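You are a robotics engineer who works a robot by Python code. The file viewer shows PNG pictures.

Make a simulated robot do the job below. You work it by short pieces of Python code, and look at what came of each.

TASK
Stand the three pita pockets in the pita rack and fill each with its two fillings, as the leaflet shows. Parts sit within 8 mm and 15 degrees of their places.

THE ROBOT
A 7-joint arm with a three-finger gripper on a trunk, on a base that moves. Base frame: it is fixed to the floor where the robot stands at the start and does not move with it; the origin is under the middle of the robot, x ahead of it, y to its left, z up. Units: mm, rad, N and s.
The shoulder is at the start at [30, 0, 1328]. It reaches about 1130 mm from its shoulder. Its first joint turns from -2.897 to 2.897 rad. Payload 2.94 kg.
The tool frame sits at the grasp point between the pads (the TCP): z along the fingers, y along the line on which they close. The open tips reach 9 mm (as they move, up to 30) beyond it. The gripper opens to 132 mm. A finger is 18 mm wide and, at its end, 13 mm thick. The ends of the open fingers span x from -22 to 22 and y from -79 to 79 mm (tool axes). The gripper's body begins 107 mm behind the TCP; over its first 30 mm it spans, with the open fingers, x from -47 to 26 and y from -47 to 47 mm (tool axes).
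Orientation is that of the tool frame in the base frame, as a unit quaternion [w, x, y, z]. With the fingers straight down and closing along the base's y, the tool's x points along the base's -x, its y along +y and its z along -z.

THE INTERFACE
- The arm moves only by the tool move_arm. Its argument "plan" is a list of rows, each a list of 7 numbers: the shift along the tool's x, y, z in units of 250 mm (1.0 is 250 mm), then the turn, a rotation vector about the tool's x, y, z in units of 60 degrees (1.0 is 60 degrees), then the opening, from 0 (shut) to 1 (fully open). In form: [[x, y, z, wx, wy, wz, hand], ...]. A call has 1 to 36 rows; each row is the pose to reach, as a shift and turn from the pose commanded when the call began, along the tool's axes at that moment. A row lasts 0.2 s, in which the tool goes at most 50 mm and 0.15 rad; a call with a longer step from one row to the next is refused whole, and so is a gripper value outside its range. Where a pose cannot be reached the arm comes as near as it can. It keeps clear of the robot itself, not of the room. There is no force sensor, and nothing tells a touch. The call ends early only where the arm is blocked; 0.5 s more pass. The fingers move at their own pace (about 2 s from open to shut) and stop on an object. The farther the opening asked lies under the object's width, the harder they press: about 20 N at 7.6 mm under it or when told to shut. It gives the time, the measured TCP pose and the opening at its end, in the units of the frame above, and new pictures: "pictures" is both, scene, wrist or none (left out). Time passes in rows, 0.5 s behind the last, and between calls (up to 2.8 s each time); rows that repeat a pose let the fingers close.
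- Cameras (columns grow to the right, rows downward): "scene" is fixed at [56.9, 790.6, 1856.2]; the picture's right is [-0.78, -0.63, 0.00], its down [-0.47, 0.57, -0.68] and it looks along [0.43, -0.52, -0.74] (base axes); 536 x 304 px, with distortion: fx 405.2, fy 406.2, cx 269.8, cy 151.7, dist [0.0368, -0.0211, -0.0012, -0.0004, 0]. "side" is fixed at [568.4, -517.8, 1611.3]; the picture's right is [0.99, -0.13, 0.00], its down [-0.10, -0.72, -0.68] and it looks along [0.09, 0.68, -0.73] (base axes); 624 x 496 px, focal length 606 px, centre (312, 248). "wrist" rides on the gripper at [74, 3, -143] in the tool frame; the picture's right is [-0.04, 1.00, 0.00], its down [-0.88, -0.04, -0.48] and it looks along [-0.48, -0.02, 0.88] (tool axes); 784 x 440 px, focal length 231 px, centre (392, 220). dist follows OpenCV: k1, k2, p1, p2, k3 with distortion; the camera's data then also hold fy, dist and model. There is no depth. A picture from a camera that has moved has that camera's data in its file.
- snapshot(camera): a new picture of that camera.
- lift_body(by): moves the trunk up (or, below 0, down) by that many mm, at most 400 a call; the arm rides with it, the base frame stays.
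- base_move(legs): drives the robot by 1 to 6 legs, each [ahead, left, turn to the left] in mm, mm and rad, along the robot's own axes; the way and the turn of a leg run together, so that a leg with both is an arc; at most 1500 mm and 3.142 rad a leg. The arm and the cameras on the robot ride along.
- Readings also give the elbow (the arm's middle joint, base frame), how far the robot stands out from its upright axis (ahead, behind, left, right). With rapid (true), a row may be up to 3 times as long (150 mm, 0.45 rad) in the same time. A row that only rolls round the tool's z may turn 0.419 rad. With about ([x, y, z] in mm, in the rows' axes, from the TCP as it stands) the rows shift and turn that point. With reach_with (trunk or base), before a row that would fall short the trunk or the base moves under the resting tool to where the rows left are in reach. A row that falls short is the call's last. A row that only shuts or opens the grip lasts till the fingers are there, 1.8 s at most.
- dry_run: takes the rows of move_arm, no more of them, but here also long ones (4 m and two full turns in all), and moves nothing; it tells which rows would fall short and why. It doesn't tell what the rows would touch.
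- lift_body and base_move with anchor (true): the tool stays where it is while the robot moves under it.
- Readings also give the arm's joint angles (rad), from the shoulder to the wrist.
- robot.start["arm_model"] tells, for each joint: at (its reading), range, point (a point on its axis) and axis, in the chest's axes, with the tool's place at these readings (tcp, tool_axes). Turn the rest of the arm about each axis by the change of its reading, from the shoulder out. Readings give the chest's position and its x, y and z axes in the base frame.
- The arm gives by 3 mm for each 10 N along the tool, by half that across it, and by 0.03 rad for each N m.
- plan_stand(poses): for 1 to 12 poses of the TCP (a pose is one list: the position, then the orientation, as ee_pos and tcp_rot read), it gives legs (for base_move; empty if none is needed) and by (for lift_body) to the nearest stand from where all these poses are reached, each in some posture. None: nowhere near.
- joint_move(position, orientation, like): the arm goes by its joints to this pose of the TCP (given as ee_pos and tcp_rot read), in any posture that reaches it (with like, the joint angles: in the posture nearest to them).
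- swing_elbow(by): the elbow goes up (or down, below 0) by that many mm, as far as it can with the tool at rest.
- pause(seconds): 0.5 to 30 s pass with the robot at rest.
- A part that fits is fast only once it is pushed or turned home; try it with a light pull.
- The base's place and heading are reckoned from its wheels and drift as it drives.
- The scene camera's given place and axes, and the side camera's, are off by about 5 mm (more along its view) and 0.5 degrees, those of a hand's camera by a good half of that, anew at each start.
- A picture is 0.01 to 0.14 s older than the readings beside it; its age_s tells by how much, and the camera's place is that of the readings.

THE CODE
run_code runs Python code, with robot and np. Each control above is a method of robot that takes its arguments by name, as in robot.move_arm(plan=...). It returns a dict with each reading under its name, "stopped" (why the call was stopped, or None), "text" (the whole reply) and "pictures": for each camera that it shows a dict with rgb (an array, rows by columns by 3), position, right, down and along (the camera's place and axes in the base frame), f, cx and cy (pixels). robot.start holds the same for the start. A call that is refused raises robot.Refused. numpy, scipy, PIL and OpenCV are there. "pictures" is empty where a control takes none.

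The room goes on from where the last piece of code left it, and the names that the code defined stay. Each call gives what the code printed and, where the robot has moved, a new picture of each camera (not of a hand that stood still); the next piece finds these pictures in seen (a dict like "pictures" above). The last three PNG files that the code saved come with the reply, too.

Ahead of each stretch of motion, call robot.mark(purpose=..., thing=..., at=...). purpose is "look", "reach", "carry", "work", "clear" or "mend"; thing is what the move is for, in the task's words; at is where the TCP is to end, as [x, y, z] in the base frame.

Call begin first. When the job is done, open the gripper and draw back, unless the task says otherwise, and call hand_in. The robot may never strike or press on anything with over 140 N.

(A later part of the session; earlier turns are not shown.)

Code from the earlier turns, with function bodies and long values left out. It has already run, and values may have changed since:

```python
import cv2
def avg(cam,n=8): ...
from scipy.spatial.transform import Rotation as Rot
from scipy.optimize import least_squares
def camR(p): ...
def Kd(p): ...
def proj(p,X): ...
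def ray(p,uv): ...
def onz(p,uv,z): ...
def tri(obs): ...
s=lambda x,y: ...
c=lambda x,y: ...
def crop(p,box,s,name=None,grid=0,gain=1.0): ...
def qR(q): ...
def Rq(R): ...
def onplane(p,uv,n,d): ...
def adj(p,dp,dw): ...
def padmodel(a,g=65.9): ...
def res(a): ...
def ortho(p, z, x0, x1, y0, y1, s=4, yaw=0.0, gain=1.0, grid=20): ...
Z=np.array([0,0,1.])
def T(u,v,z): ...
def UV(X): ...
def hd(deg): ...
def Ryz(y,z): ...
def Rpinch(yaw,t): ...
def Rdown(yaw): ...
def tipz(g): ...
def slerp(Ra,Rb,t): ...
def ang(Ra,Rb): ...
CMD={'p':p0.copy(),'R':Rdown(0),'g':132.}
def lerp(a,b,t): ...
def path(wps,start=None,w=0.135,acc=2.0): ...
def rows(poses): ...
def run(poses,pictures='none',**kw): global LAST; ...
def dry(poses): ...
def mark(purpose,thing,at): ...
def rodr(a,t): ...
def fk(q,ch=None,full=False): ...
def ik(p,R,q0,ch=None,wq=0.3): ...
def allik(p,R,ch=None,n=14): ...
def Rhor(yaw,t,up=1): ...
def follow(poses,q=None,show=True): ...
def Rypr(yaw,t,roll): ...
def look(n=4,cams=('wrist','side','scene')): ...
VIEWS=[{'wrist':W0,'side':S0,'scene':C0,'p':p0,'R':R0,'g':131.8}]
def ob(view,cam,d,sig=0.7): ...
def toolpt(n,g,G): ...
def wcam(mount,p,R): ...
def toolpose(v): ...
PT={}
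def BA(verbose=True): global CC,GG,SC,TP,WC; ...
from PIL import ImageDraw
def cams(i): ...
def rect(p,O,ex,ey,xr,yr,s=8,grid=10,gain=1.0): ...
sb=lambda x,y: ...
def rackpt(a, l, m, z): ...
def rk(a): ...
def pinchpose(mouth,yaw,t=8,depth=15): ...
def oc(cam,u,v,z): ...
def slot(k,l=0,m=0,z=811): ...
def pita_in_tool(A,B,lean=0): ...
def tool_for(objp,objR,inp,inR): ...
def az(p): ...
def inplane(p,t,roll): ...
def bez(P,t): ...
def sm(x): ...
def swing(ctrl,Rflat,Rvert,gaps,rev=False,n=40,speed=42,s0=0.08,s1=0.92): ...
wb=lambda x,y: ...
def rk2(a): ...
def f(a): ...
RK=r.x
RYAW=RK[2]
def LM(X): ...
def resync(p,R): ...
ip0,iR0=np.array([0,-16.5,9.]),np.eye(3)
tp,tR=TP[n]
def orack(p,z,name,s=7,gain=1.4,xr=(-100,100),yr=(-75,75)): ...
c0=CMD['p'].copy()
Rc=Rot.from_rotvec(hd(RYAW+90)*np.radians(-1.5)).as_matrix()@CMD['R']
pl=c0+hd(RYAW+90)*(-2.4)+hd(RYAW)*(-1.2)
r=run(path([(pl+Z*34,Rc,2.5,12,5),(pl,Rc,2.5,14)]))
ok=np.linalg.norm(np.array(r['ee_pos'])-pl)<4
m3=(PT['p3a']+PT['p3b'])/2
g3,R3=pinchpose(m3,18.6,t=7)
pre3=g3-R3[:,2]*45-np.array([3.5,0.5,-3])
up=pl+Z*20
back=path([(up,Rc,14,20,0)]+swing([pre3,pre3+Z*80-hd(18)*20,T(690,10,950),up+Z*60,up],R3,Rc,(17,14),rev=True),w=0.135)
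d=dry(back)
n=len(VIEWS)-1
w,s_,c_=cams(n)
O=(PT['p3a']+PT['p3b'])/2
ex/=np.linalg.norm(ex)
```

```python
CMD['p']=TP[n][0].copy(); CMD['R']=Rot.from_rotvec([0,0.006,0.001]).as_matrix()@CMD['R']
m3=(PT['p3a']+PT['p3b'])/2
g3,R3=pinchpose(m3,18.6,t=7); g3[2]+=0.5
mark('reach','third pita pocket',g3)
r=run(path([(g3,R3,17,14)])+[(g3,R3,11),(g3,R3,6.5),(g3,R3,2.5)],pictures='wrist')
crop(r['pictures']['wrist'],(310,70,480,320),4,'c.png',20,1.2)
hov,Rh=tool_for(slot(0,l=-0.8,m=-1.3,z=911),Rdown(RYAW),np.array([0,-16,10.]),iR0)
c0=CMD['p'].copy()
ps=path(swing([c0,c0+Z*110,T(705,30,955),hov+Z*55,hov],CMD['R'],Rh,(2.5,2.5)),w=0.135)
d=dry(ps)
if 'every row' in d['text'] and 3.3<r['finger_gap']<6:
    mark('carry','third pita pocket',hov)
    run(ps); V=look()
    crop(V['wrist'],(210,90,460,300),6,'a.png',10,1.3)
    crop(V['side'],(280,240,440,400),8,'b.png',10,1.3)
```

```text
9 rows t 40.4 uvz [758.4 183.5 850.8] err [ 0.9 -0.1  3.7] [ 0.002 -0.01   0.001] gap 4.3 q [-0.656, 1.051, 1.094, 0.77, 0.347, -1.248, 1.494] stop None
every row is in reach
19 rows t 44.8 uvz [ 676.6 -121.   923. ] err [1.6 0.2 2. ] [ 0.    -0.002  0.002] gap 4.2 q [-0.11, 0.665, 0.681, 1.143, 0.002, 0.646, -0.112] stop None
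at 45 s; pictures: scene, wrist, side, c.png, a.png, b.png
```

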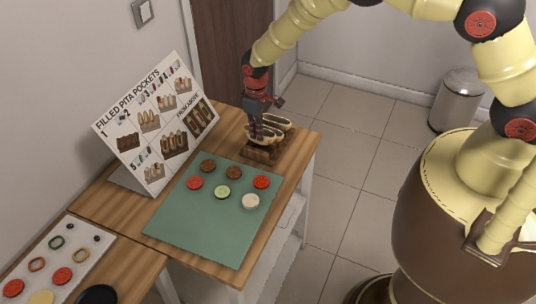

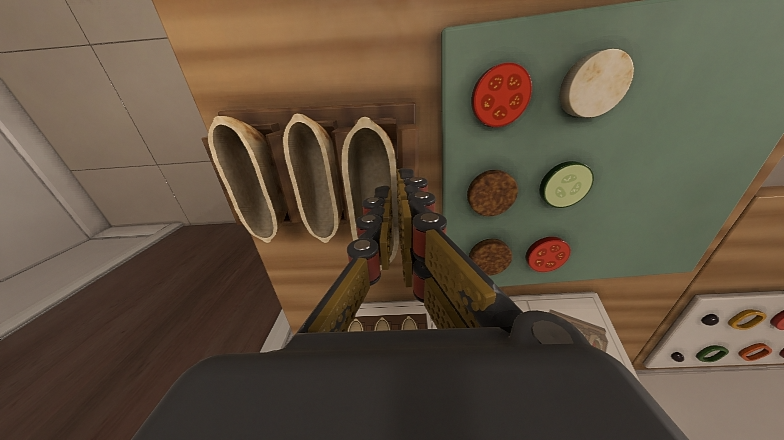

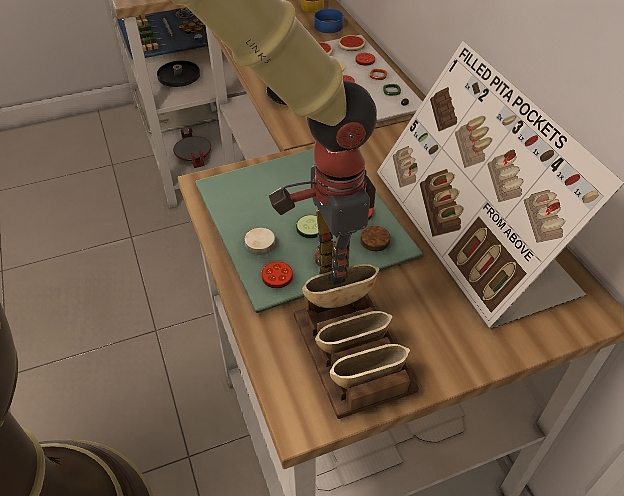

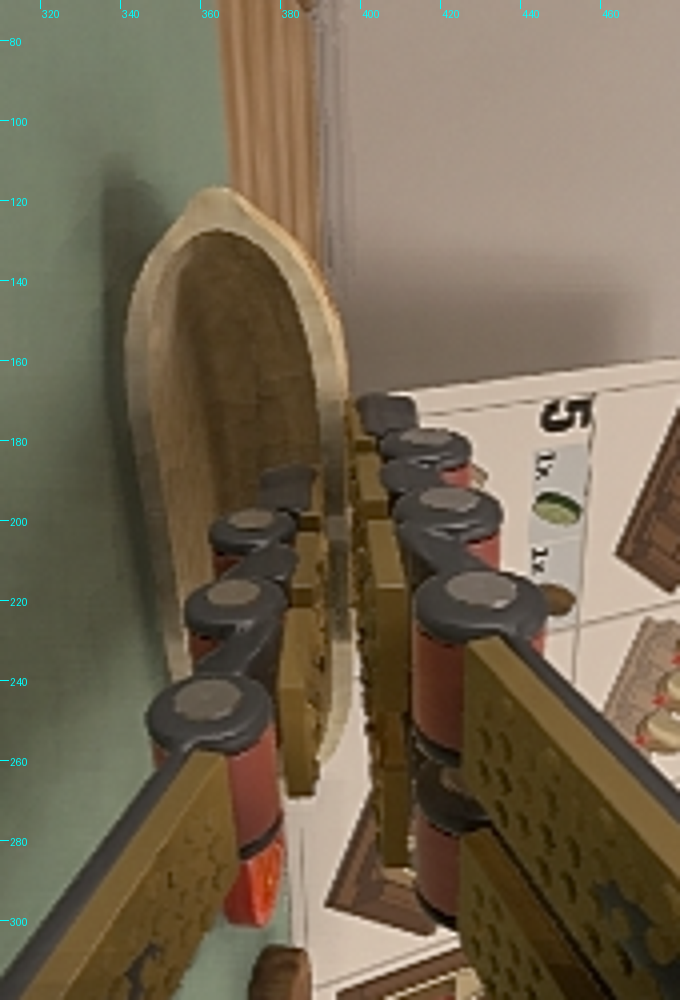

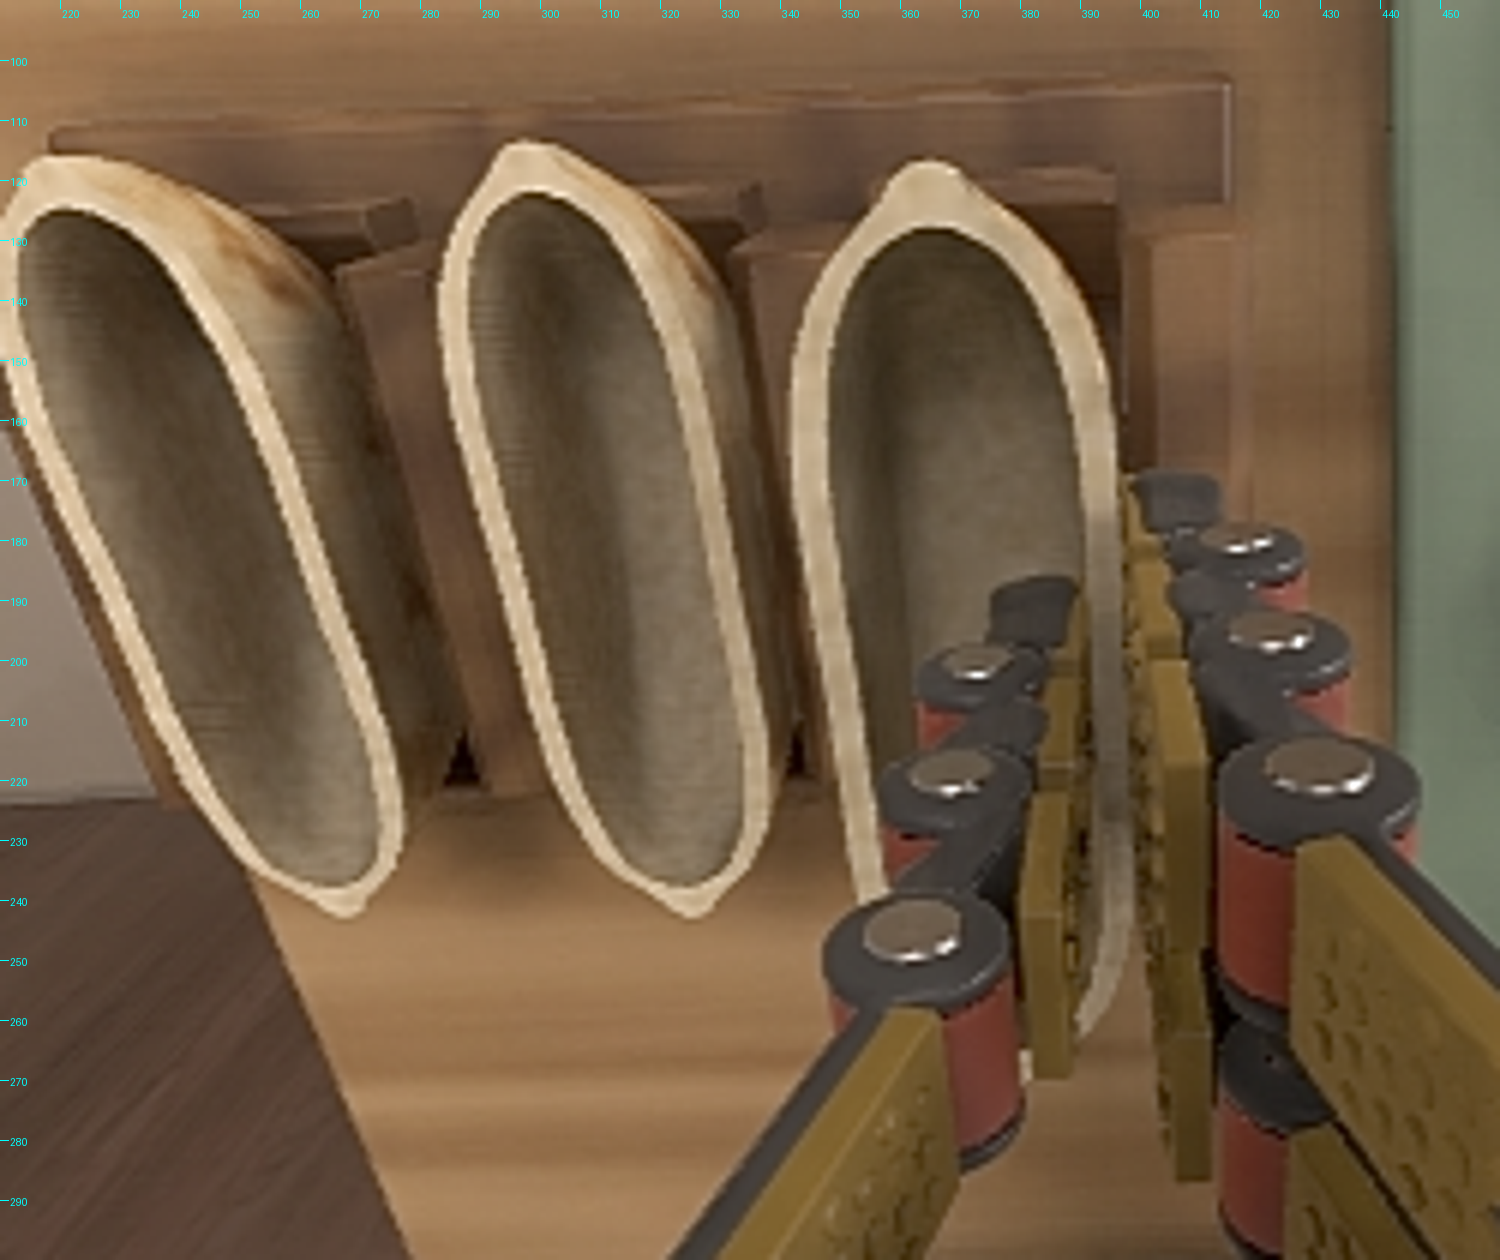

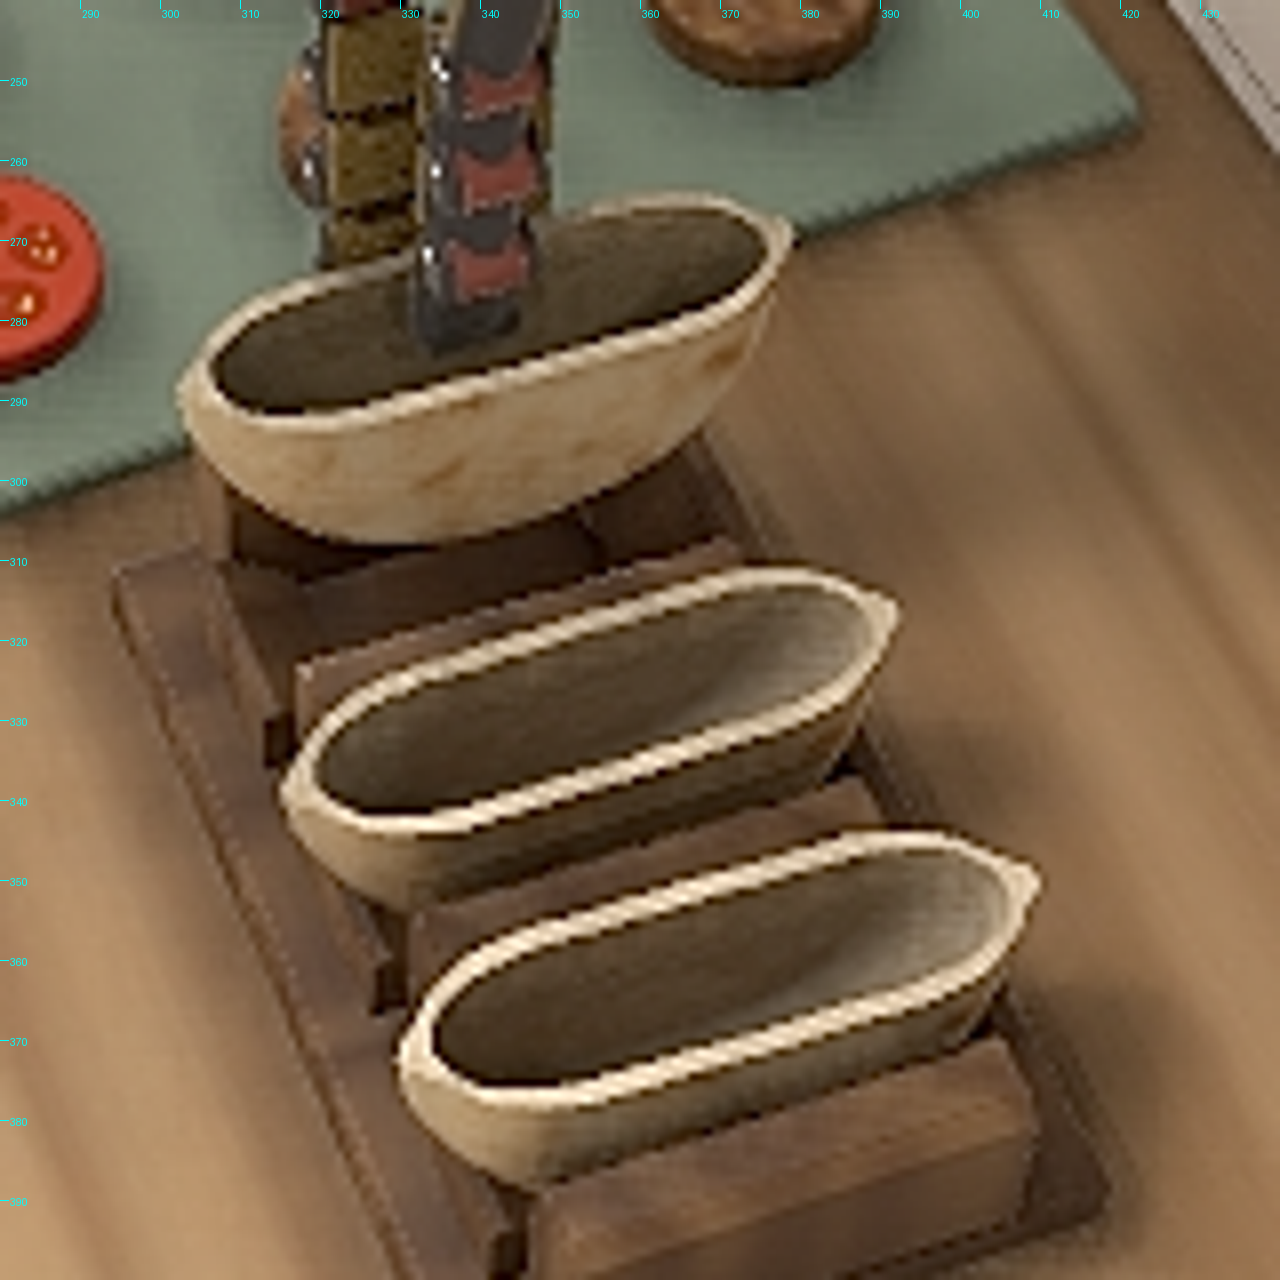

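```python
n=len(VIEWS)-1
ob(n,'wrist',{'h3a':(364.8,116.6),'h3b':(381,270.7),'s2a':(298,113.8),'s2b':(325.5,242.6),'t3a':(218.3,116.2),'t3b':(268,242.6),'w0f':(402,129.3)},0.7)
ob(n,'wrist',{'rackA':(415,104),'rackD':(218.3,112.3)},1.2)
ob(n,'side',{'h3a':(302.2,289.3),'h3b':(379.2,269.3),'s2a':(315.2,339),'s2b':(392,316.3),'t3a':(330,372),'t3b':(409.8,350)},0.7)
BA(False)
for k in 'h3a h3b s2a s2b t3a t3b w0f rackA rackD'.split(): print(k,LM(PT[k]).round(1))
tp,tR=TP[n]; print(LM(tp),tp-CMD['p'],Rot.from_matrix(tR@CMD['R'].T).as_rotvec()); print(tR.T@(PT['h3a']-tp),tR.T@(PT['h3b']-tp))
w,s_,c_=cams(n)
orack(w,848,'a.png',xr=(-110,90))
# overlay disc models
def circ(c,r,z,N=72): a=np.linspace(0,2*np.pi,N); return np.stack([c[0]+r*np.cos(a),c[1]+r*np.sin(a),np.full(N,z)],1)
def over(p,box,s,curves,name,gain=1.2,col='cyan'):
    im=crop(p,box,s,None,10,gain); d=ImageDraw.Draw(im)
    for cv in curves:
        for x,y in (proj(p,cv)-np.array(box[:2]))*s: d.ellipse([x-1,y-1,x+1,y+1],fill=col)
    im.save(name); return im
DN=['tom1','cheese','fal1','cuc','fal2','tom2']
over(w,(455,40,645,290),6,[circ(PT[k],27,z) for k in DN for z in (PT[k][2],807)],'b.png');
```

```text
h3a [-60.4  58.7 911.9]
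h3b [ 65.1  59.8 907.6]
s2a [-61.4   0.4 864. ]
s2b [ 62.5  -0.5 863.7]
t3a [-62.6 -61.4 867.7]
t3b [ 61.8 -63.  860.8]
w0f [-44.1  83.2 849.3]
rackA [-62.1  98.2 809.9]
rackD [-63.6 -99.7 809.6]
[ -0.16144244  74.94934987 922.64331849] [0.568412   0.38319566 1.64331849] [ 0.00057319 -0.00125672  0.00121965]
[ 60.23319255 -16.13349367  10.61278588] [-65.23205682 -15.25617854  15.16683987]
at 45 s; pictures: a.png, b.png
```

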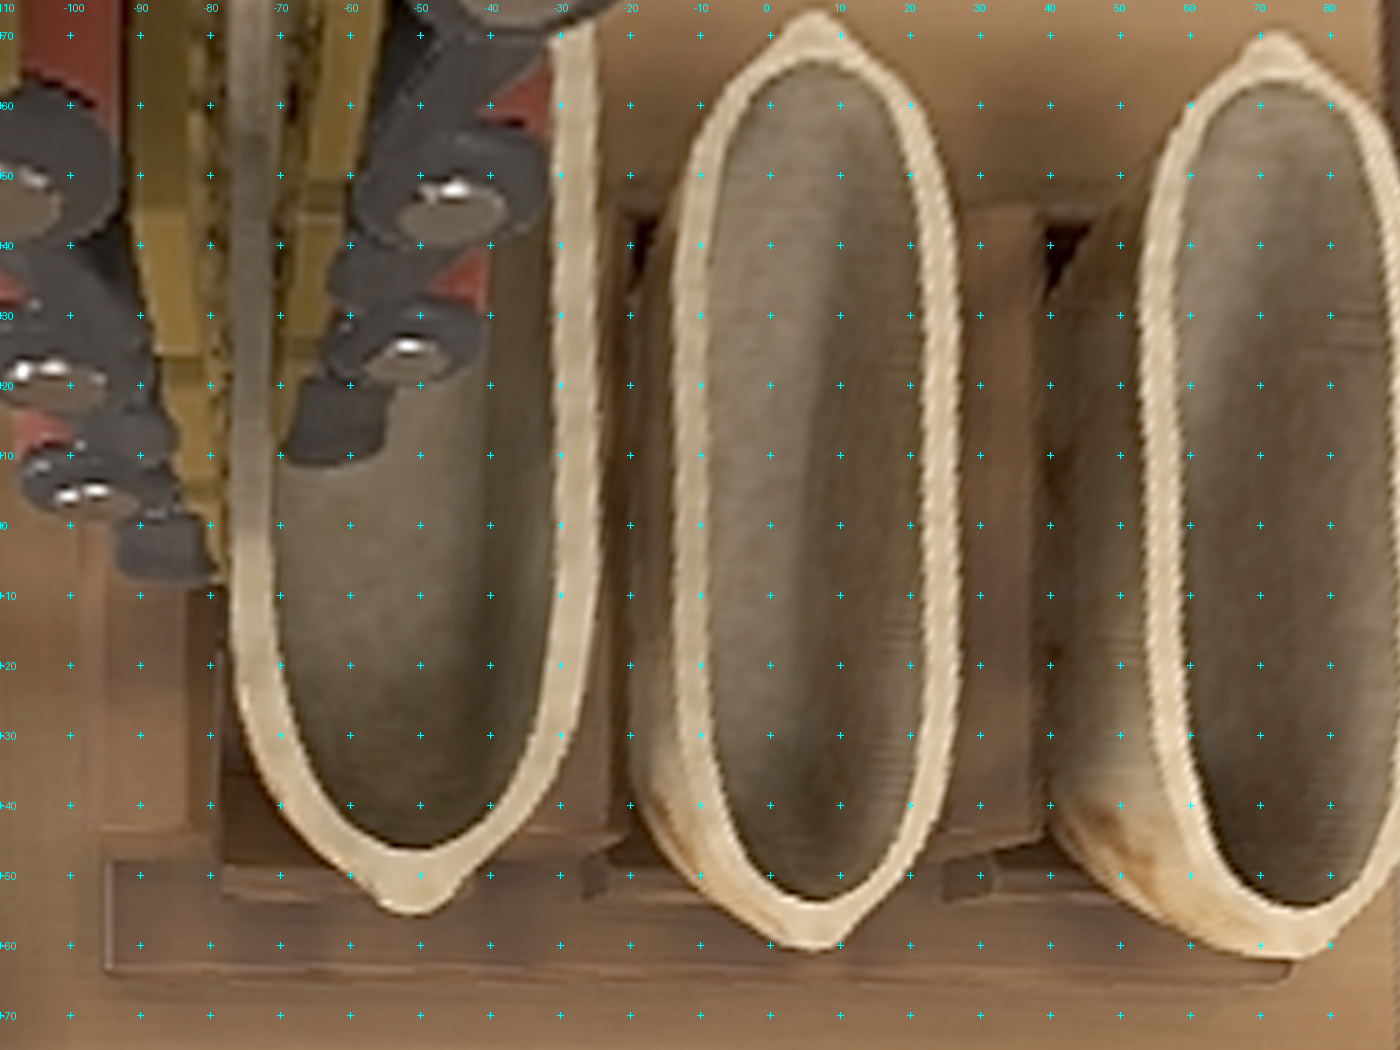

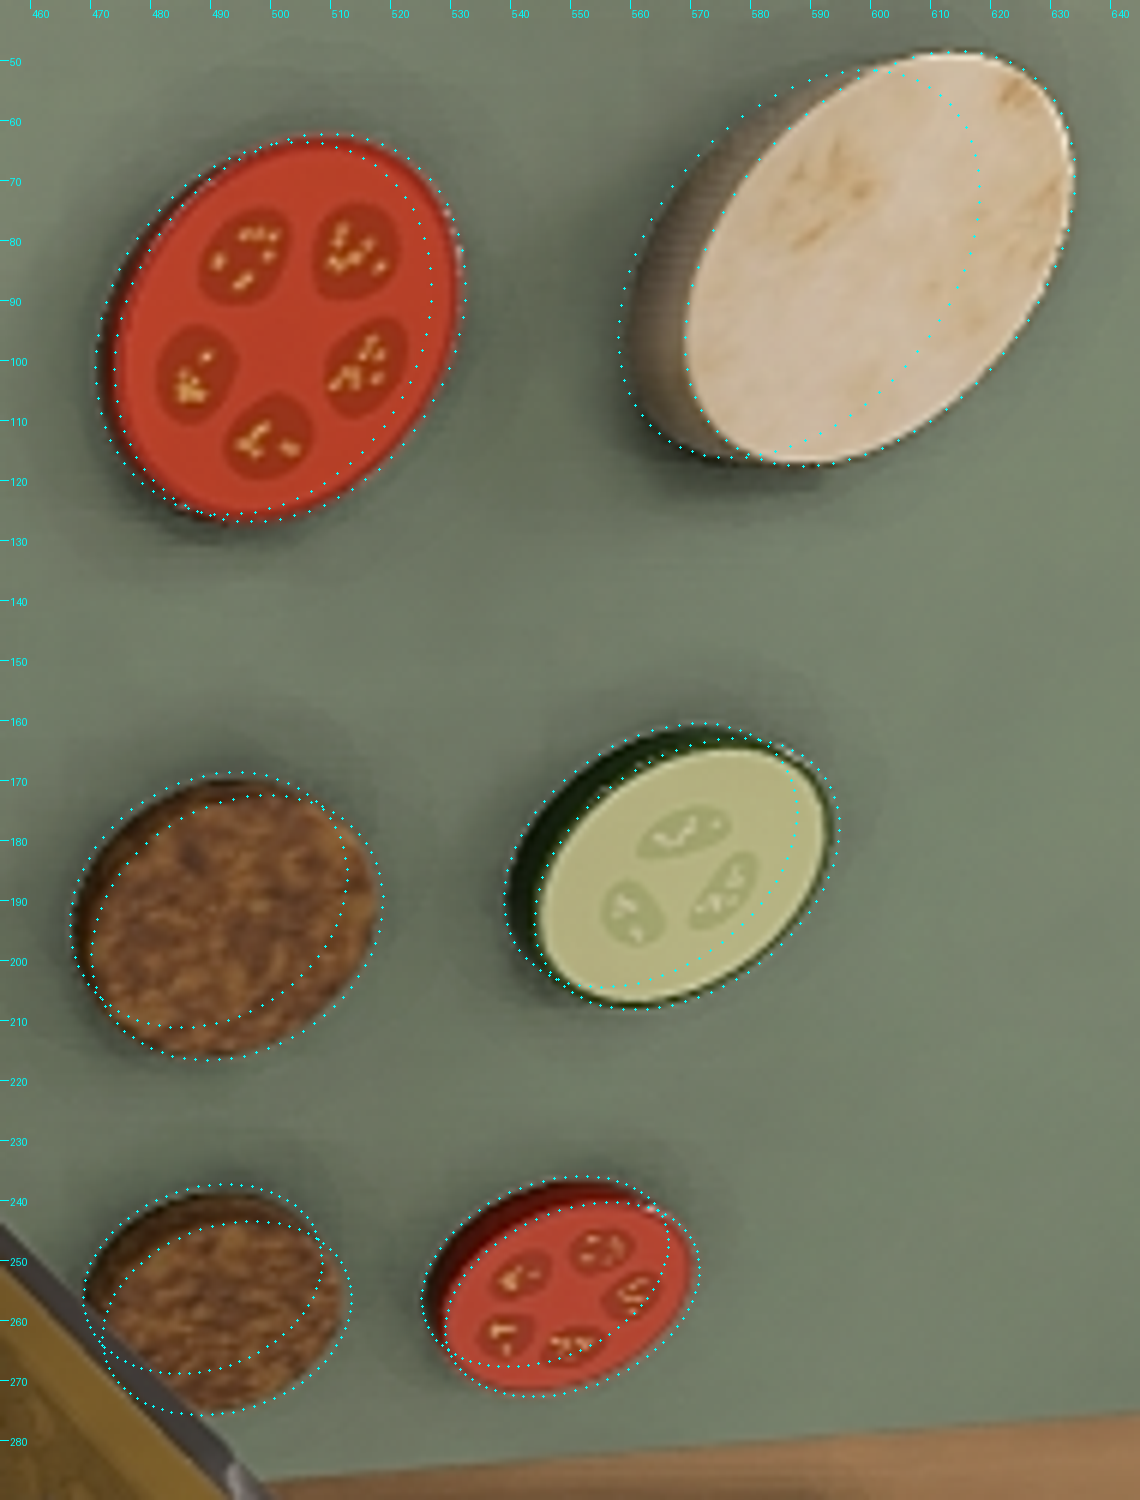

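```python
def sil(p,c,k,up=6):
    uv=proj(p,np.r_[circ(c,33,806),circ(c,33,826)]); x0,y0=np.floor(uv.min(0)).astype(int); x1,y1=np.ceil(uv.max(0)).astype(int)
    a=cv2.resize(p['rgb'][y0:y1,x0:x1].astype(np.float32),None,fx=up,fy=up,interpolation=cv2.INTER_LINEAR)
    s=a.sum(2)+1e-3
    if k=='cuc': f=(a[...,1]-a[...,2])/s
    else: f=(a[...,0]-a[...,1])/s
    bg=np.median(np.r_[f[0],f[-1],f[:,0],f[:,-1]]); h,w_=f.shape; fg=np.median(f[h//2-20:h//2+20,w_//2-20:w_//2+20])
    m=(f>(bg+fg)/2).astype(np.uint8)
    cs,_=cv2.findContours(m,cv2.RETR_EXTERNAL,cv2.CHAIN_APPROX_NONE); cn=max(cs,key=len)[:,0]
    return (cn+0.5)/up+[x0,y0]
th_=np.linspace(0,2*np.pi,36,endpoint=False); NN=np.stack([np.cos(th_),np.sin(th_)],1)
DISC={}
for k in DN:
    data=[]
    for i in (3,8,n):
        if k=='fal2' and i==n: continue
        w=cams(i)[0]; data.append((w,(sil(w,PT[k],k)@NN.T).max(0)))
    def f(a):
        M=np.r_[circ(a[:2],a[2],a[3]),circ(a[:2],a[2],a[4])]
        return np.r_[np.concatenate([(proj(w,M)@NN.T).max(0)-h for w,h in data]),(a[3]-PT[k][2])/1.0]
    r=least_squares(f,[PT[k][0],PT[k][1],26.5,PT[k][2],808],loss='soft_l1',f_scale=0.5)
    DISC[k]=r.x; print(k,UV(np.r_[r.x[:2],0])[:2].round(1),UV(PT[k]).round(1),r.x[2:].round(2),np.std(r.fun).round(2))
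```

```text
tom1 [618.3 -10.9] [617.9 -10.5 817.3] [ 26.78 817.57 810.69] 0.28
cheese [618.4  73.2] [618.1  74.2 823.3] [ 27.25 824.5  811.06] 0.37
fal1 [717.9 -11.6] [718.1 -10.3 821.7] [ 26.56 822.36 812.14] 0.33
cuc [718.   72.6] [718.1  74.6 817.6] [ 27.02 819.25 810.83] 0.47
fal2 [808.8  -7.8] [812.2  -3.1 821.5] [ 25.96 825.85 814.78] 0.55
tom2 [817.3  72.8] [818.6  74.9 817.5] [ 26.39 818.62 810.71] 0.49
at 45 s; pictures: none, as the robot has not moved
```

```python
CMD['p']=tp.copy()
c0=CMD['p'].copy(); Rc=Rot.from_rotvec(hd(RYAW+90)*np.radians(-1.5)).as_matrix()@CMD['R']
pl=c0+hd(RYAW+90)*(-0.4)+hd(RYAW)*(-3); pl[2]=867+12.9
mark('carry','third pita pocket',pl)
r=run(path([(pl+Z*33,Rc,2.5,12,5),(pl,Rc,2.5,14)]))
ok=np.linalg.norm(np.array(r['ee_pos'])-pl)<4
RP=Rdown(RYAW+90); MAT=808.5; TIP=29.0; XO=-6
def over_disc(c,tipzz): return np.array([c[0],c[1],tipzz+TIP])-RP[:,0]*XO
up=pl+Z*22; h=over_disc(PT['fal2'],835)
ps=path([(up,Rc,14,20,8),(pl+Z*45+(h-pl)*[.35,.35,0],slerp(Rc,RP,0.35),35,40,60),(h+Z*22,RP,70,40,25),(h,RP,70,20)],w=0.145)
d=dry(ps)
if ok and 'every row' in d['text']:
    mark('clear','third pita pocket',up)
    run([(pl,Rc,14)])
    mark('reach','falafel for the left pita',h)
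    run(ps); V=look()
    n=len(VIEWS)-1; w,s_,c_=cams(n)
    over(w,(290,110,500,270),7,[circ(PT['fal2'],26.7,z) for z in (822,MAT)],'a.png')
    crop(V['side'],(290,255,440,420),7,'b.png',10,1.3)
```

```text
6 rows t 46.3 uvz [ 672.5 -120.   878.1] err [-0.4  0.7 -1.8] [-0.003 -0.002 -0.   ] gap 4.2 q [-0.112, 0.721, 0.709, 1.124, 0.0, 0.555, -0.11] stop None
every row is in reach
1 rows t 47.2 uvz [ 672.2 -118.5  879.4] err [-1.   2.  -0.5] [-0.003  0.004 -0.   ] gap 14.2 q [-0.113, 0.726, 0.705, 1.121, -0.002, 0.564, -0.108] stop None
15 rows t 51.9 uvz [810.9 -10.1 861.8] err [-0.7 -1.2 -2.2] [ 0.001  0.002 -0.003] gap 75.7 q [-0.281, 1.15, 0.412, 0.695, 0.003, 0.88, -1.51] stop None
at 52 s; pictures: scene, wrist, side, a.png, b.png
```

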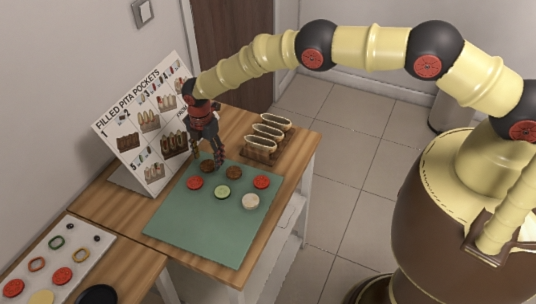

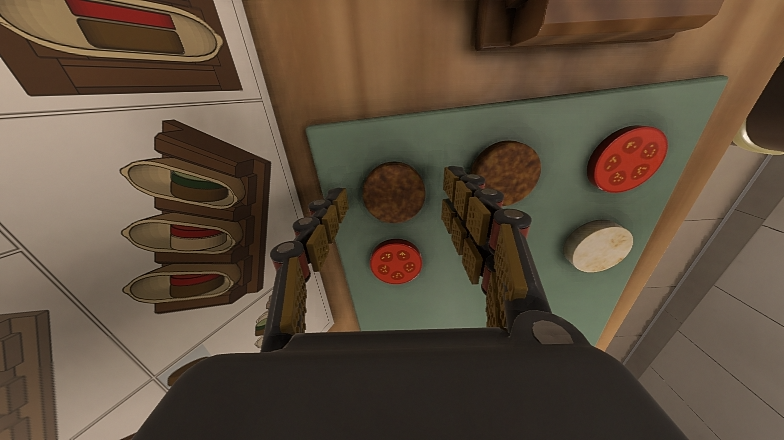

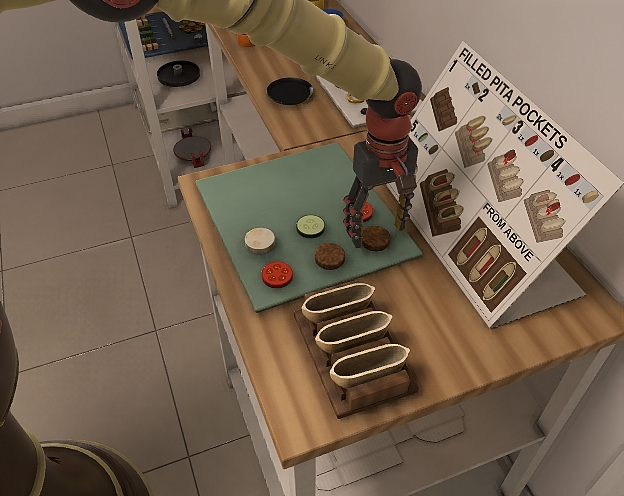

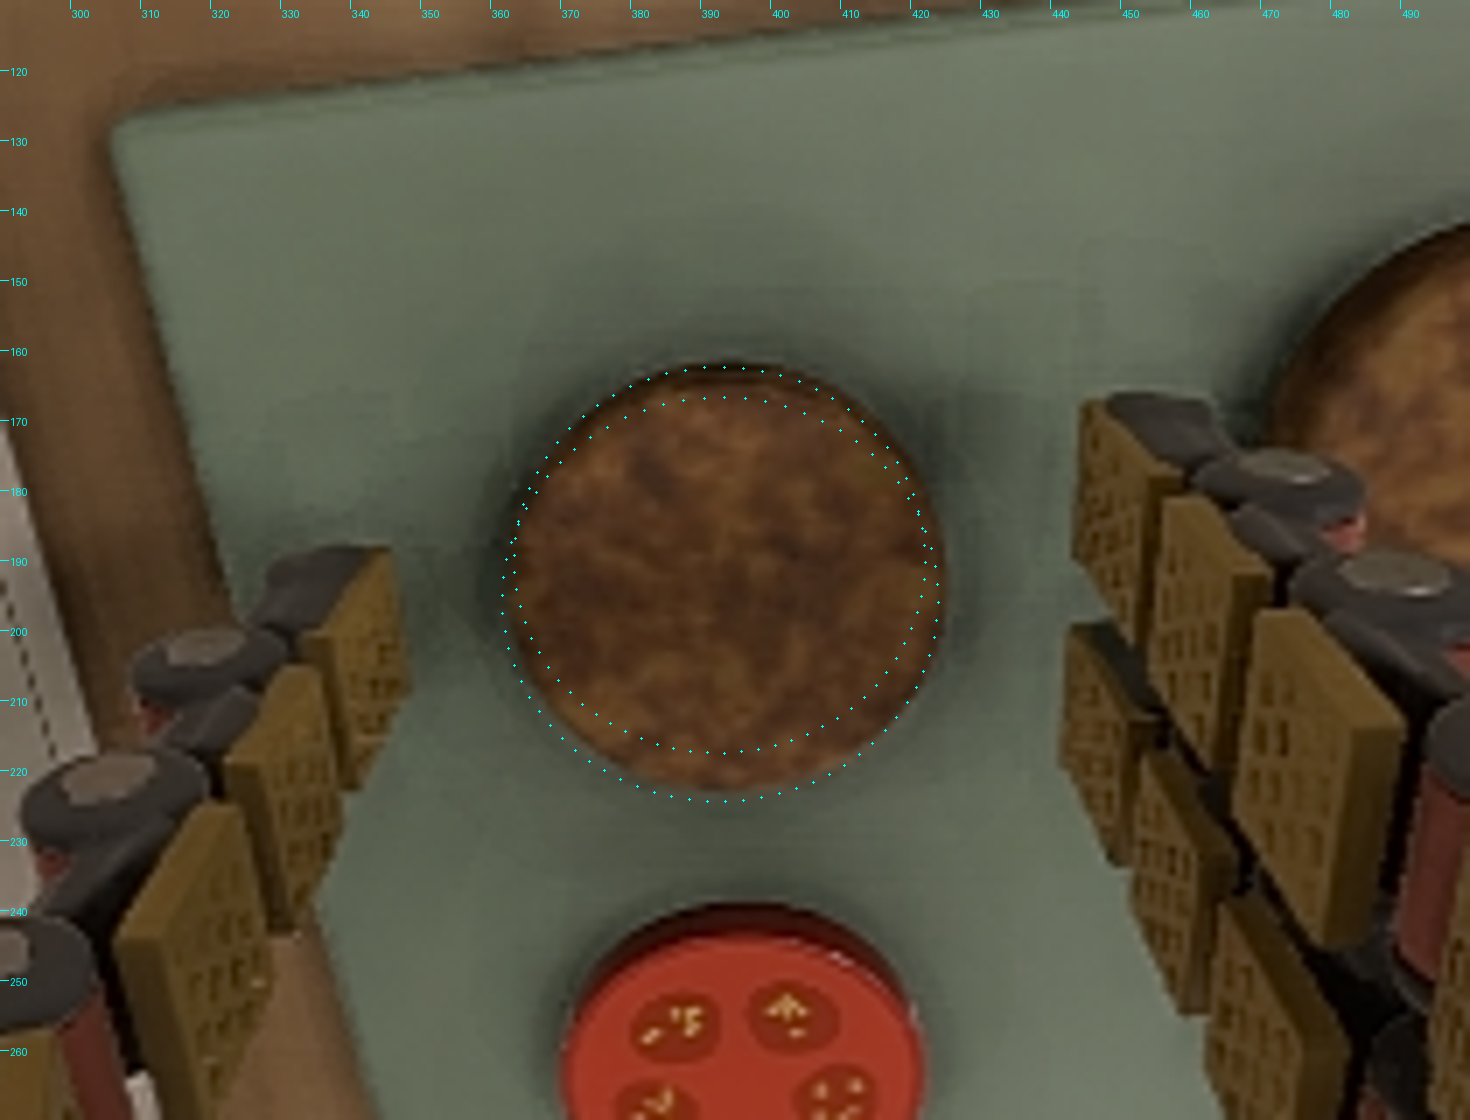

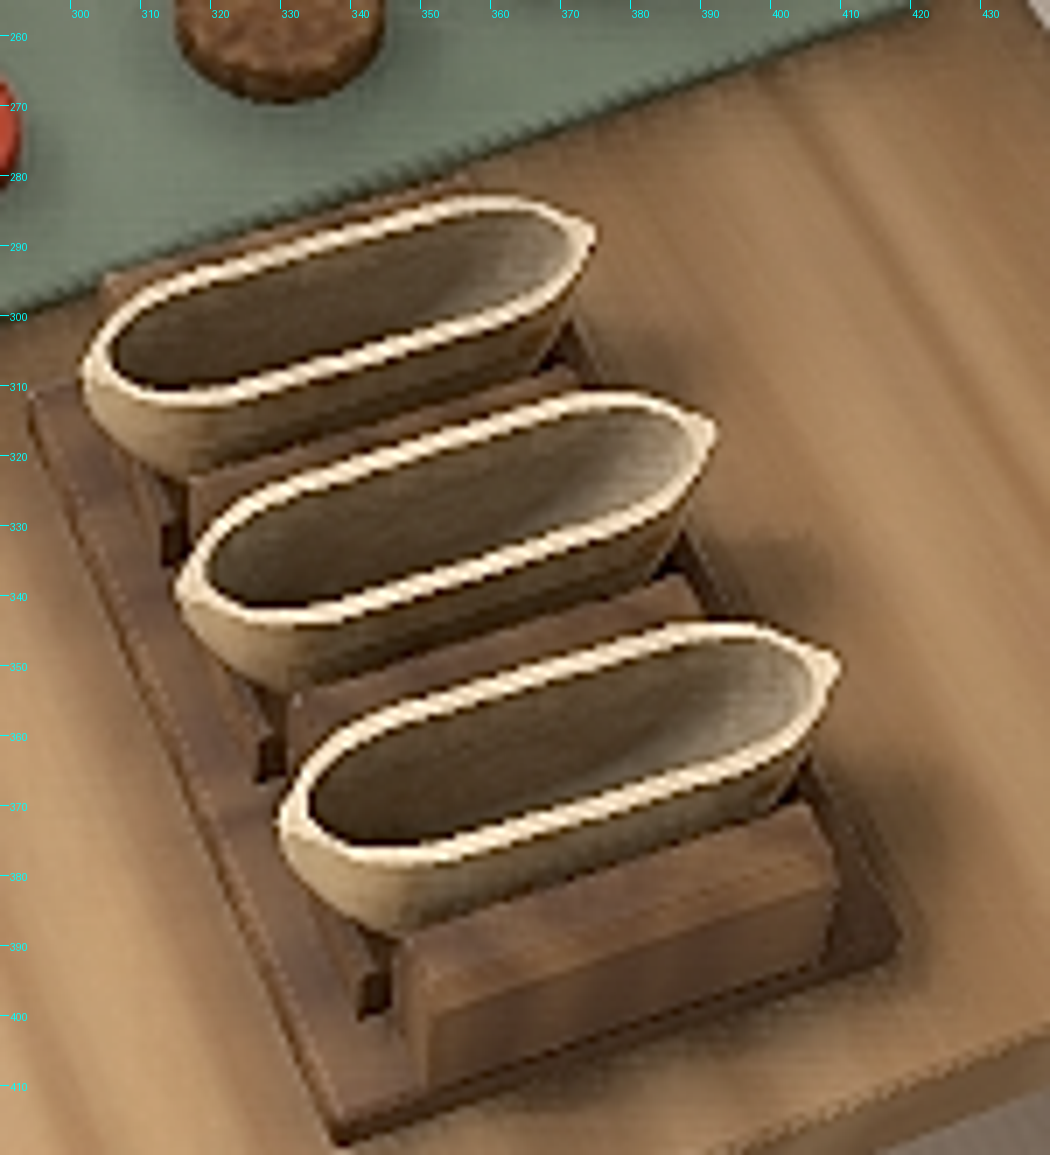

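```python
r=robot.snapshot(camera='wrist'); print({k:v for k,v in r.items() if k not in('pictures',)})
tp,tR=toolpose(V)
for nm,uv,x in (('T',(345.6,188),8.8),('A',(444.3,167.5),21.7),('A-',(443,189.5),4.1),('B',(442.6,199.3),-4.1),('B-',(441.4,219.5),-21.7),('T-',(348.5,208),-8.8)): print(nm,onplane(WC,np.array(uv),(1,0,0),x).round(1))
crop(V['wrist'],(0,0,300,330),4,'a.png',0,1.4)
crop(V['wrist'],(350,110,680,300),4.5,'b.png',10,1.4)
crop(V['side'],(330,180,440,280),10,'c.png',10,1.3)
```

```text
{'stopped': None, 'text': 'taken', 'taken': ''}
T [  8.8 -38.2  27. ]
A [21.7 37.7 26.4]
A- [ 4.1 37.8 26.8]
B [-4.1 37.9 26.5]
B- [-21.7  37.7  25.1]
T- [ -8.8 -38.5  27.6]
at 52 s; pictures: a.png, b.png, c.png
```

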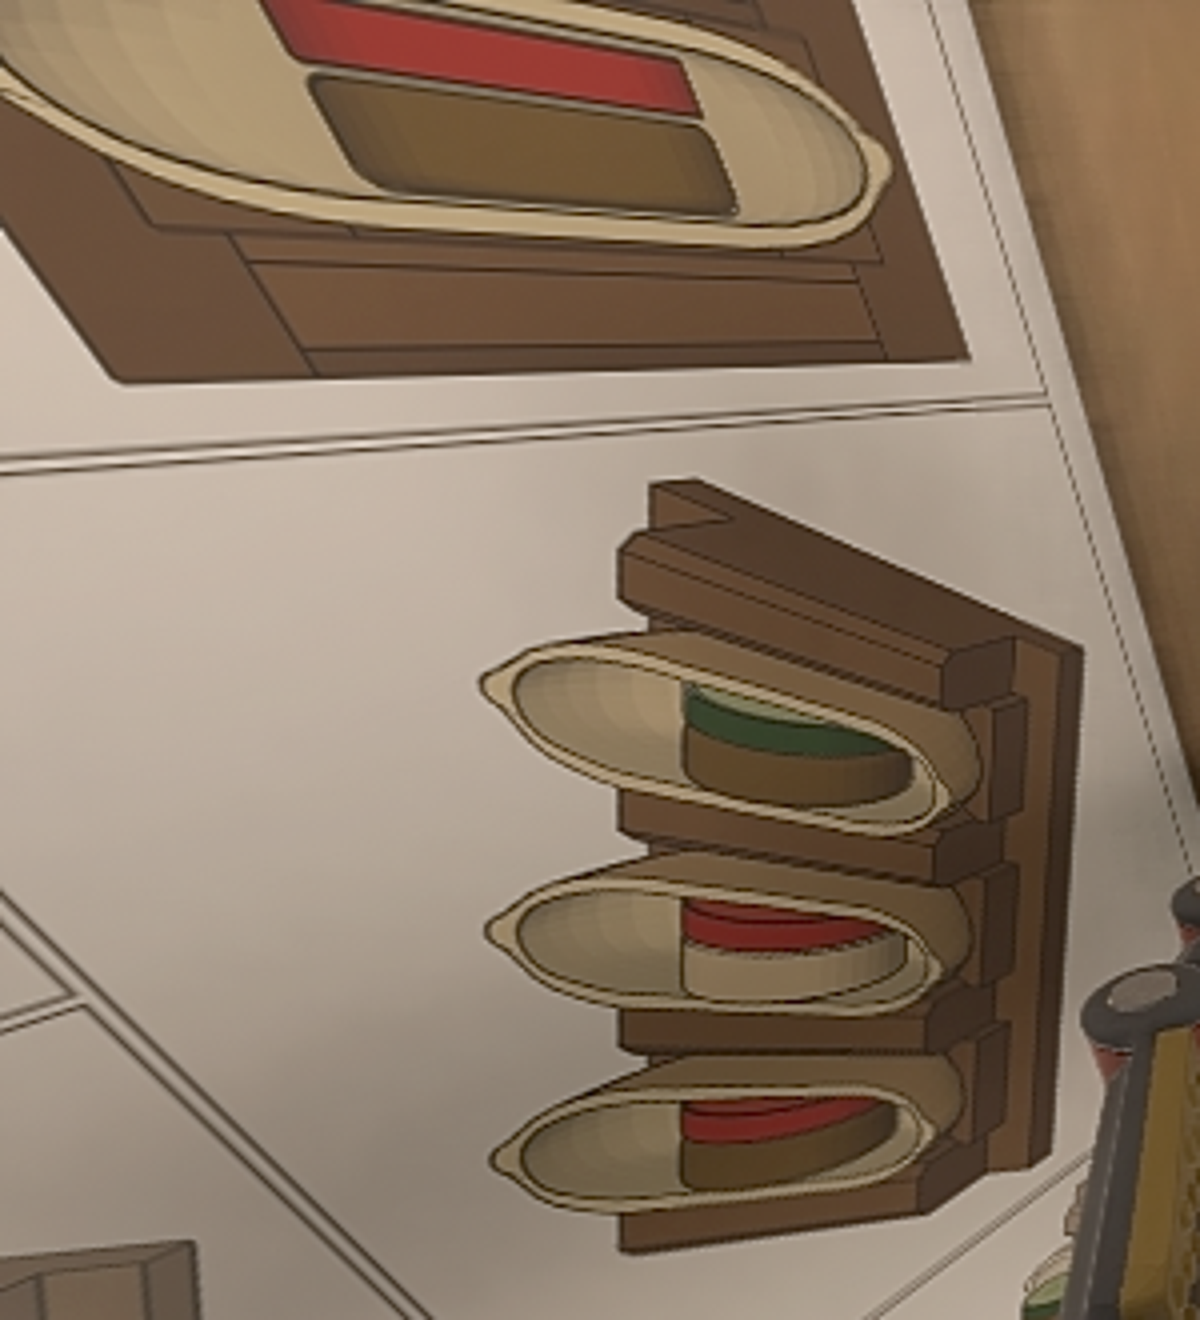

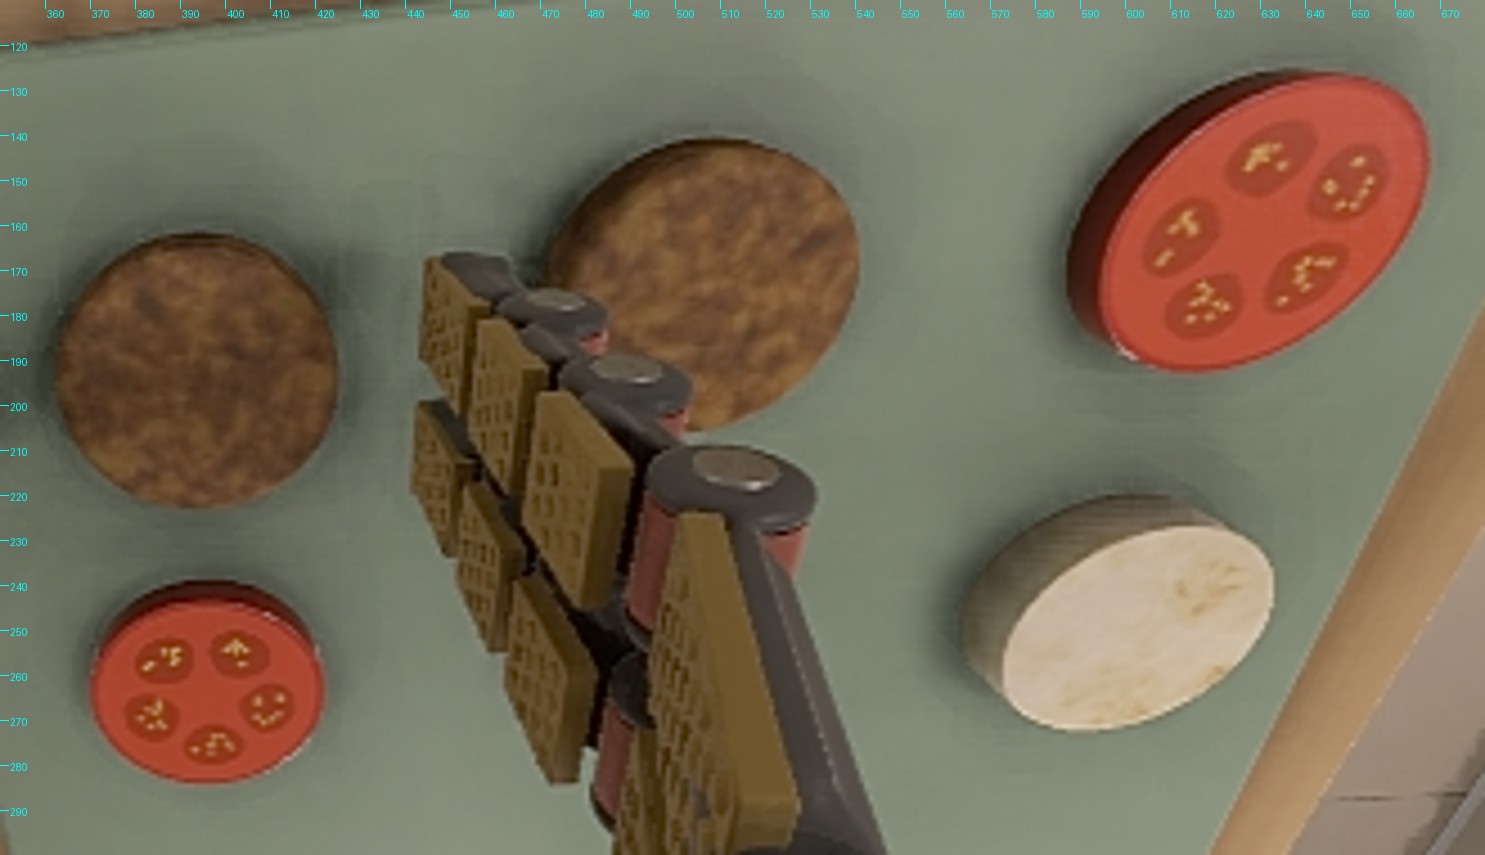

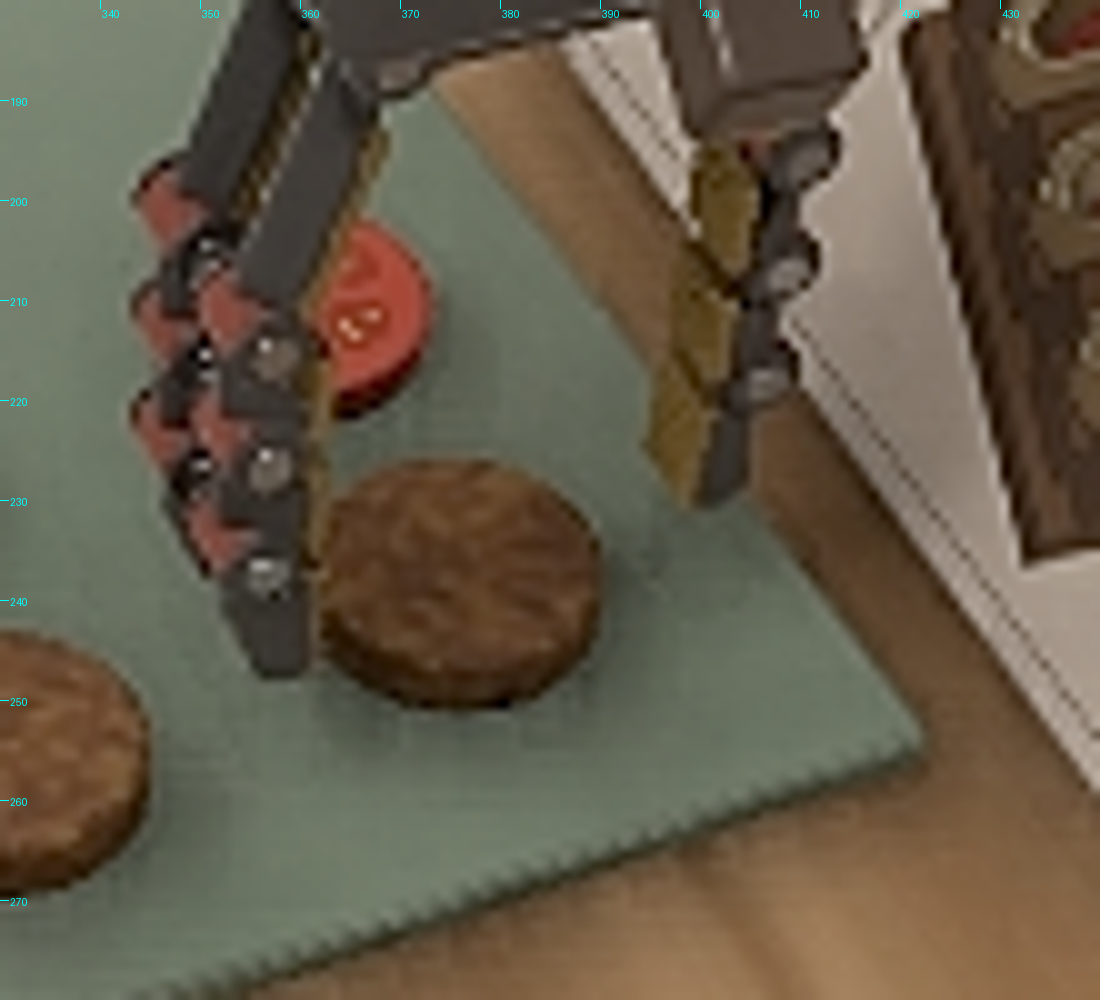

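```python
n=len(VIEWS)-1
ob(n,'wrist',{'tom2':(396.1,265),'tom1':(630.5,161.6),'cheese':(602.4,250.6),'fal2':(393.8,194.3)},0.6)
ob(n,'wrist',{'@Tt+':(345.6,188),'@At+':(444.3,167.5),'@At-':(443,189.5),'@Bt+':(442.6,199.3),'@Bt-':(441.4,219.5),'@Tt-':(348.5,208),'@A1+':(513.5,214),'@A2+':(489.3,191.8),'@A3+':(473,176.6),'@T2+':(303.7,221),'@T3+':(319.6,202.4)},0.8)
ob(n,'side',{'@A1+':(357.3,215.5),'@A2+':(356.7,226.7),'@A3+':(356.4,237.5),'@T1+':(410.8,196),'@T2+':(408.7,207.3),'@T3+':(406.5,218.2),'@Tt+':(399.5,230.8),'@At+':(361.7,247)},0.6)
ob(11,'wrist',{'tom1':(503.2,96.4),'tom2':(549.2,256.8),'cuc':(569,186.8)},0.6) if len(VIEWS)>11 and False else None
BA(False); print(GG.round(1))
for k in DN+['matA','matB','matC','matD']: print(k,UV(PT[k]).round(1))
tp,tR=TP[n]; print(UV(tp),tp-CMD['p'],Rot.from_matrix(tR@CMD['R'].T).as_rotvec())
w,s_,c_=cams(n)
over(w,(350,150,440,295),9,[circ(PT[k],26.7,z) for k in ('fal2','tom2') for z in (PT[k][2],MAT)],'a.png',1.5)
print(tR.T@(PT['fal2']-tp))
```

```text
[ 13.1 -82.5 -56.3 -29.9  10.6  13.    8.9  -1.1   0.3]
tom1 [617.5 -10.7 817.7]
cheese [617.8  74.2 823.5]
fal1 [717.8 -10.5 821.8]
cuc [717.8  74.6 817.7]
fal2 [811.6  -4.7 821.6]
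tom2 [817.9  74.6 817.8]
matA [559.7 -63.8 805.5]
matB [875.4 -63.6 806.1]
matC [876.2 292.8 808.2]
matD [558.8 292.7 807.1]
[810.33427602  -8.83242194 862.1142237 ] [-1.52495381 -0.1587467  -1.8857763 ] [ 0.00120528 -0.00047138 -0.00189083]
[-4.16121005 -0.93312349 40.539352  ]
at 52 s; pictures: a.png
```

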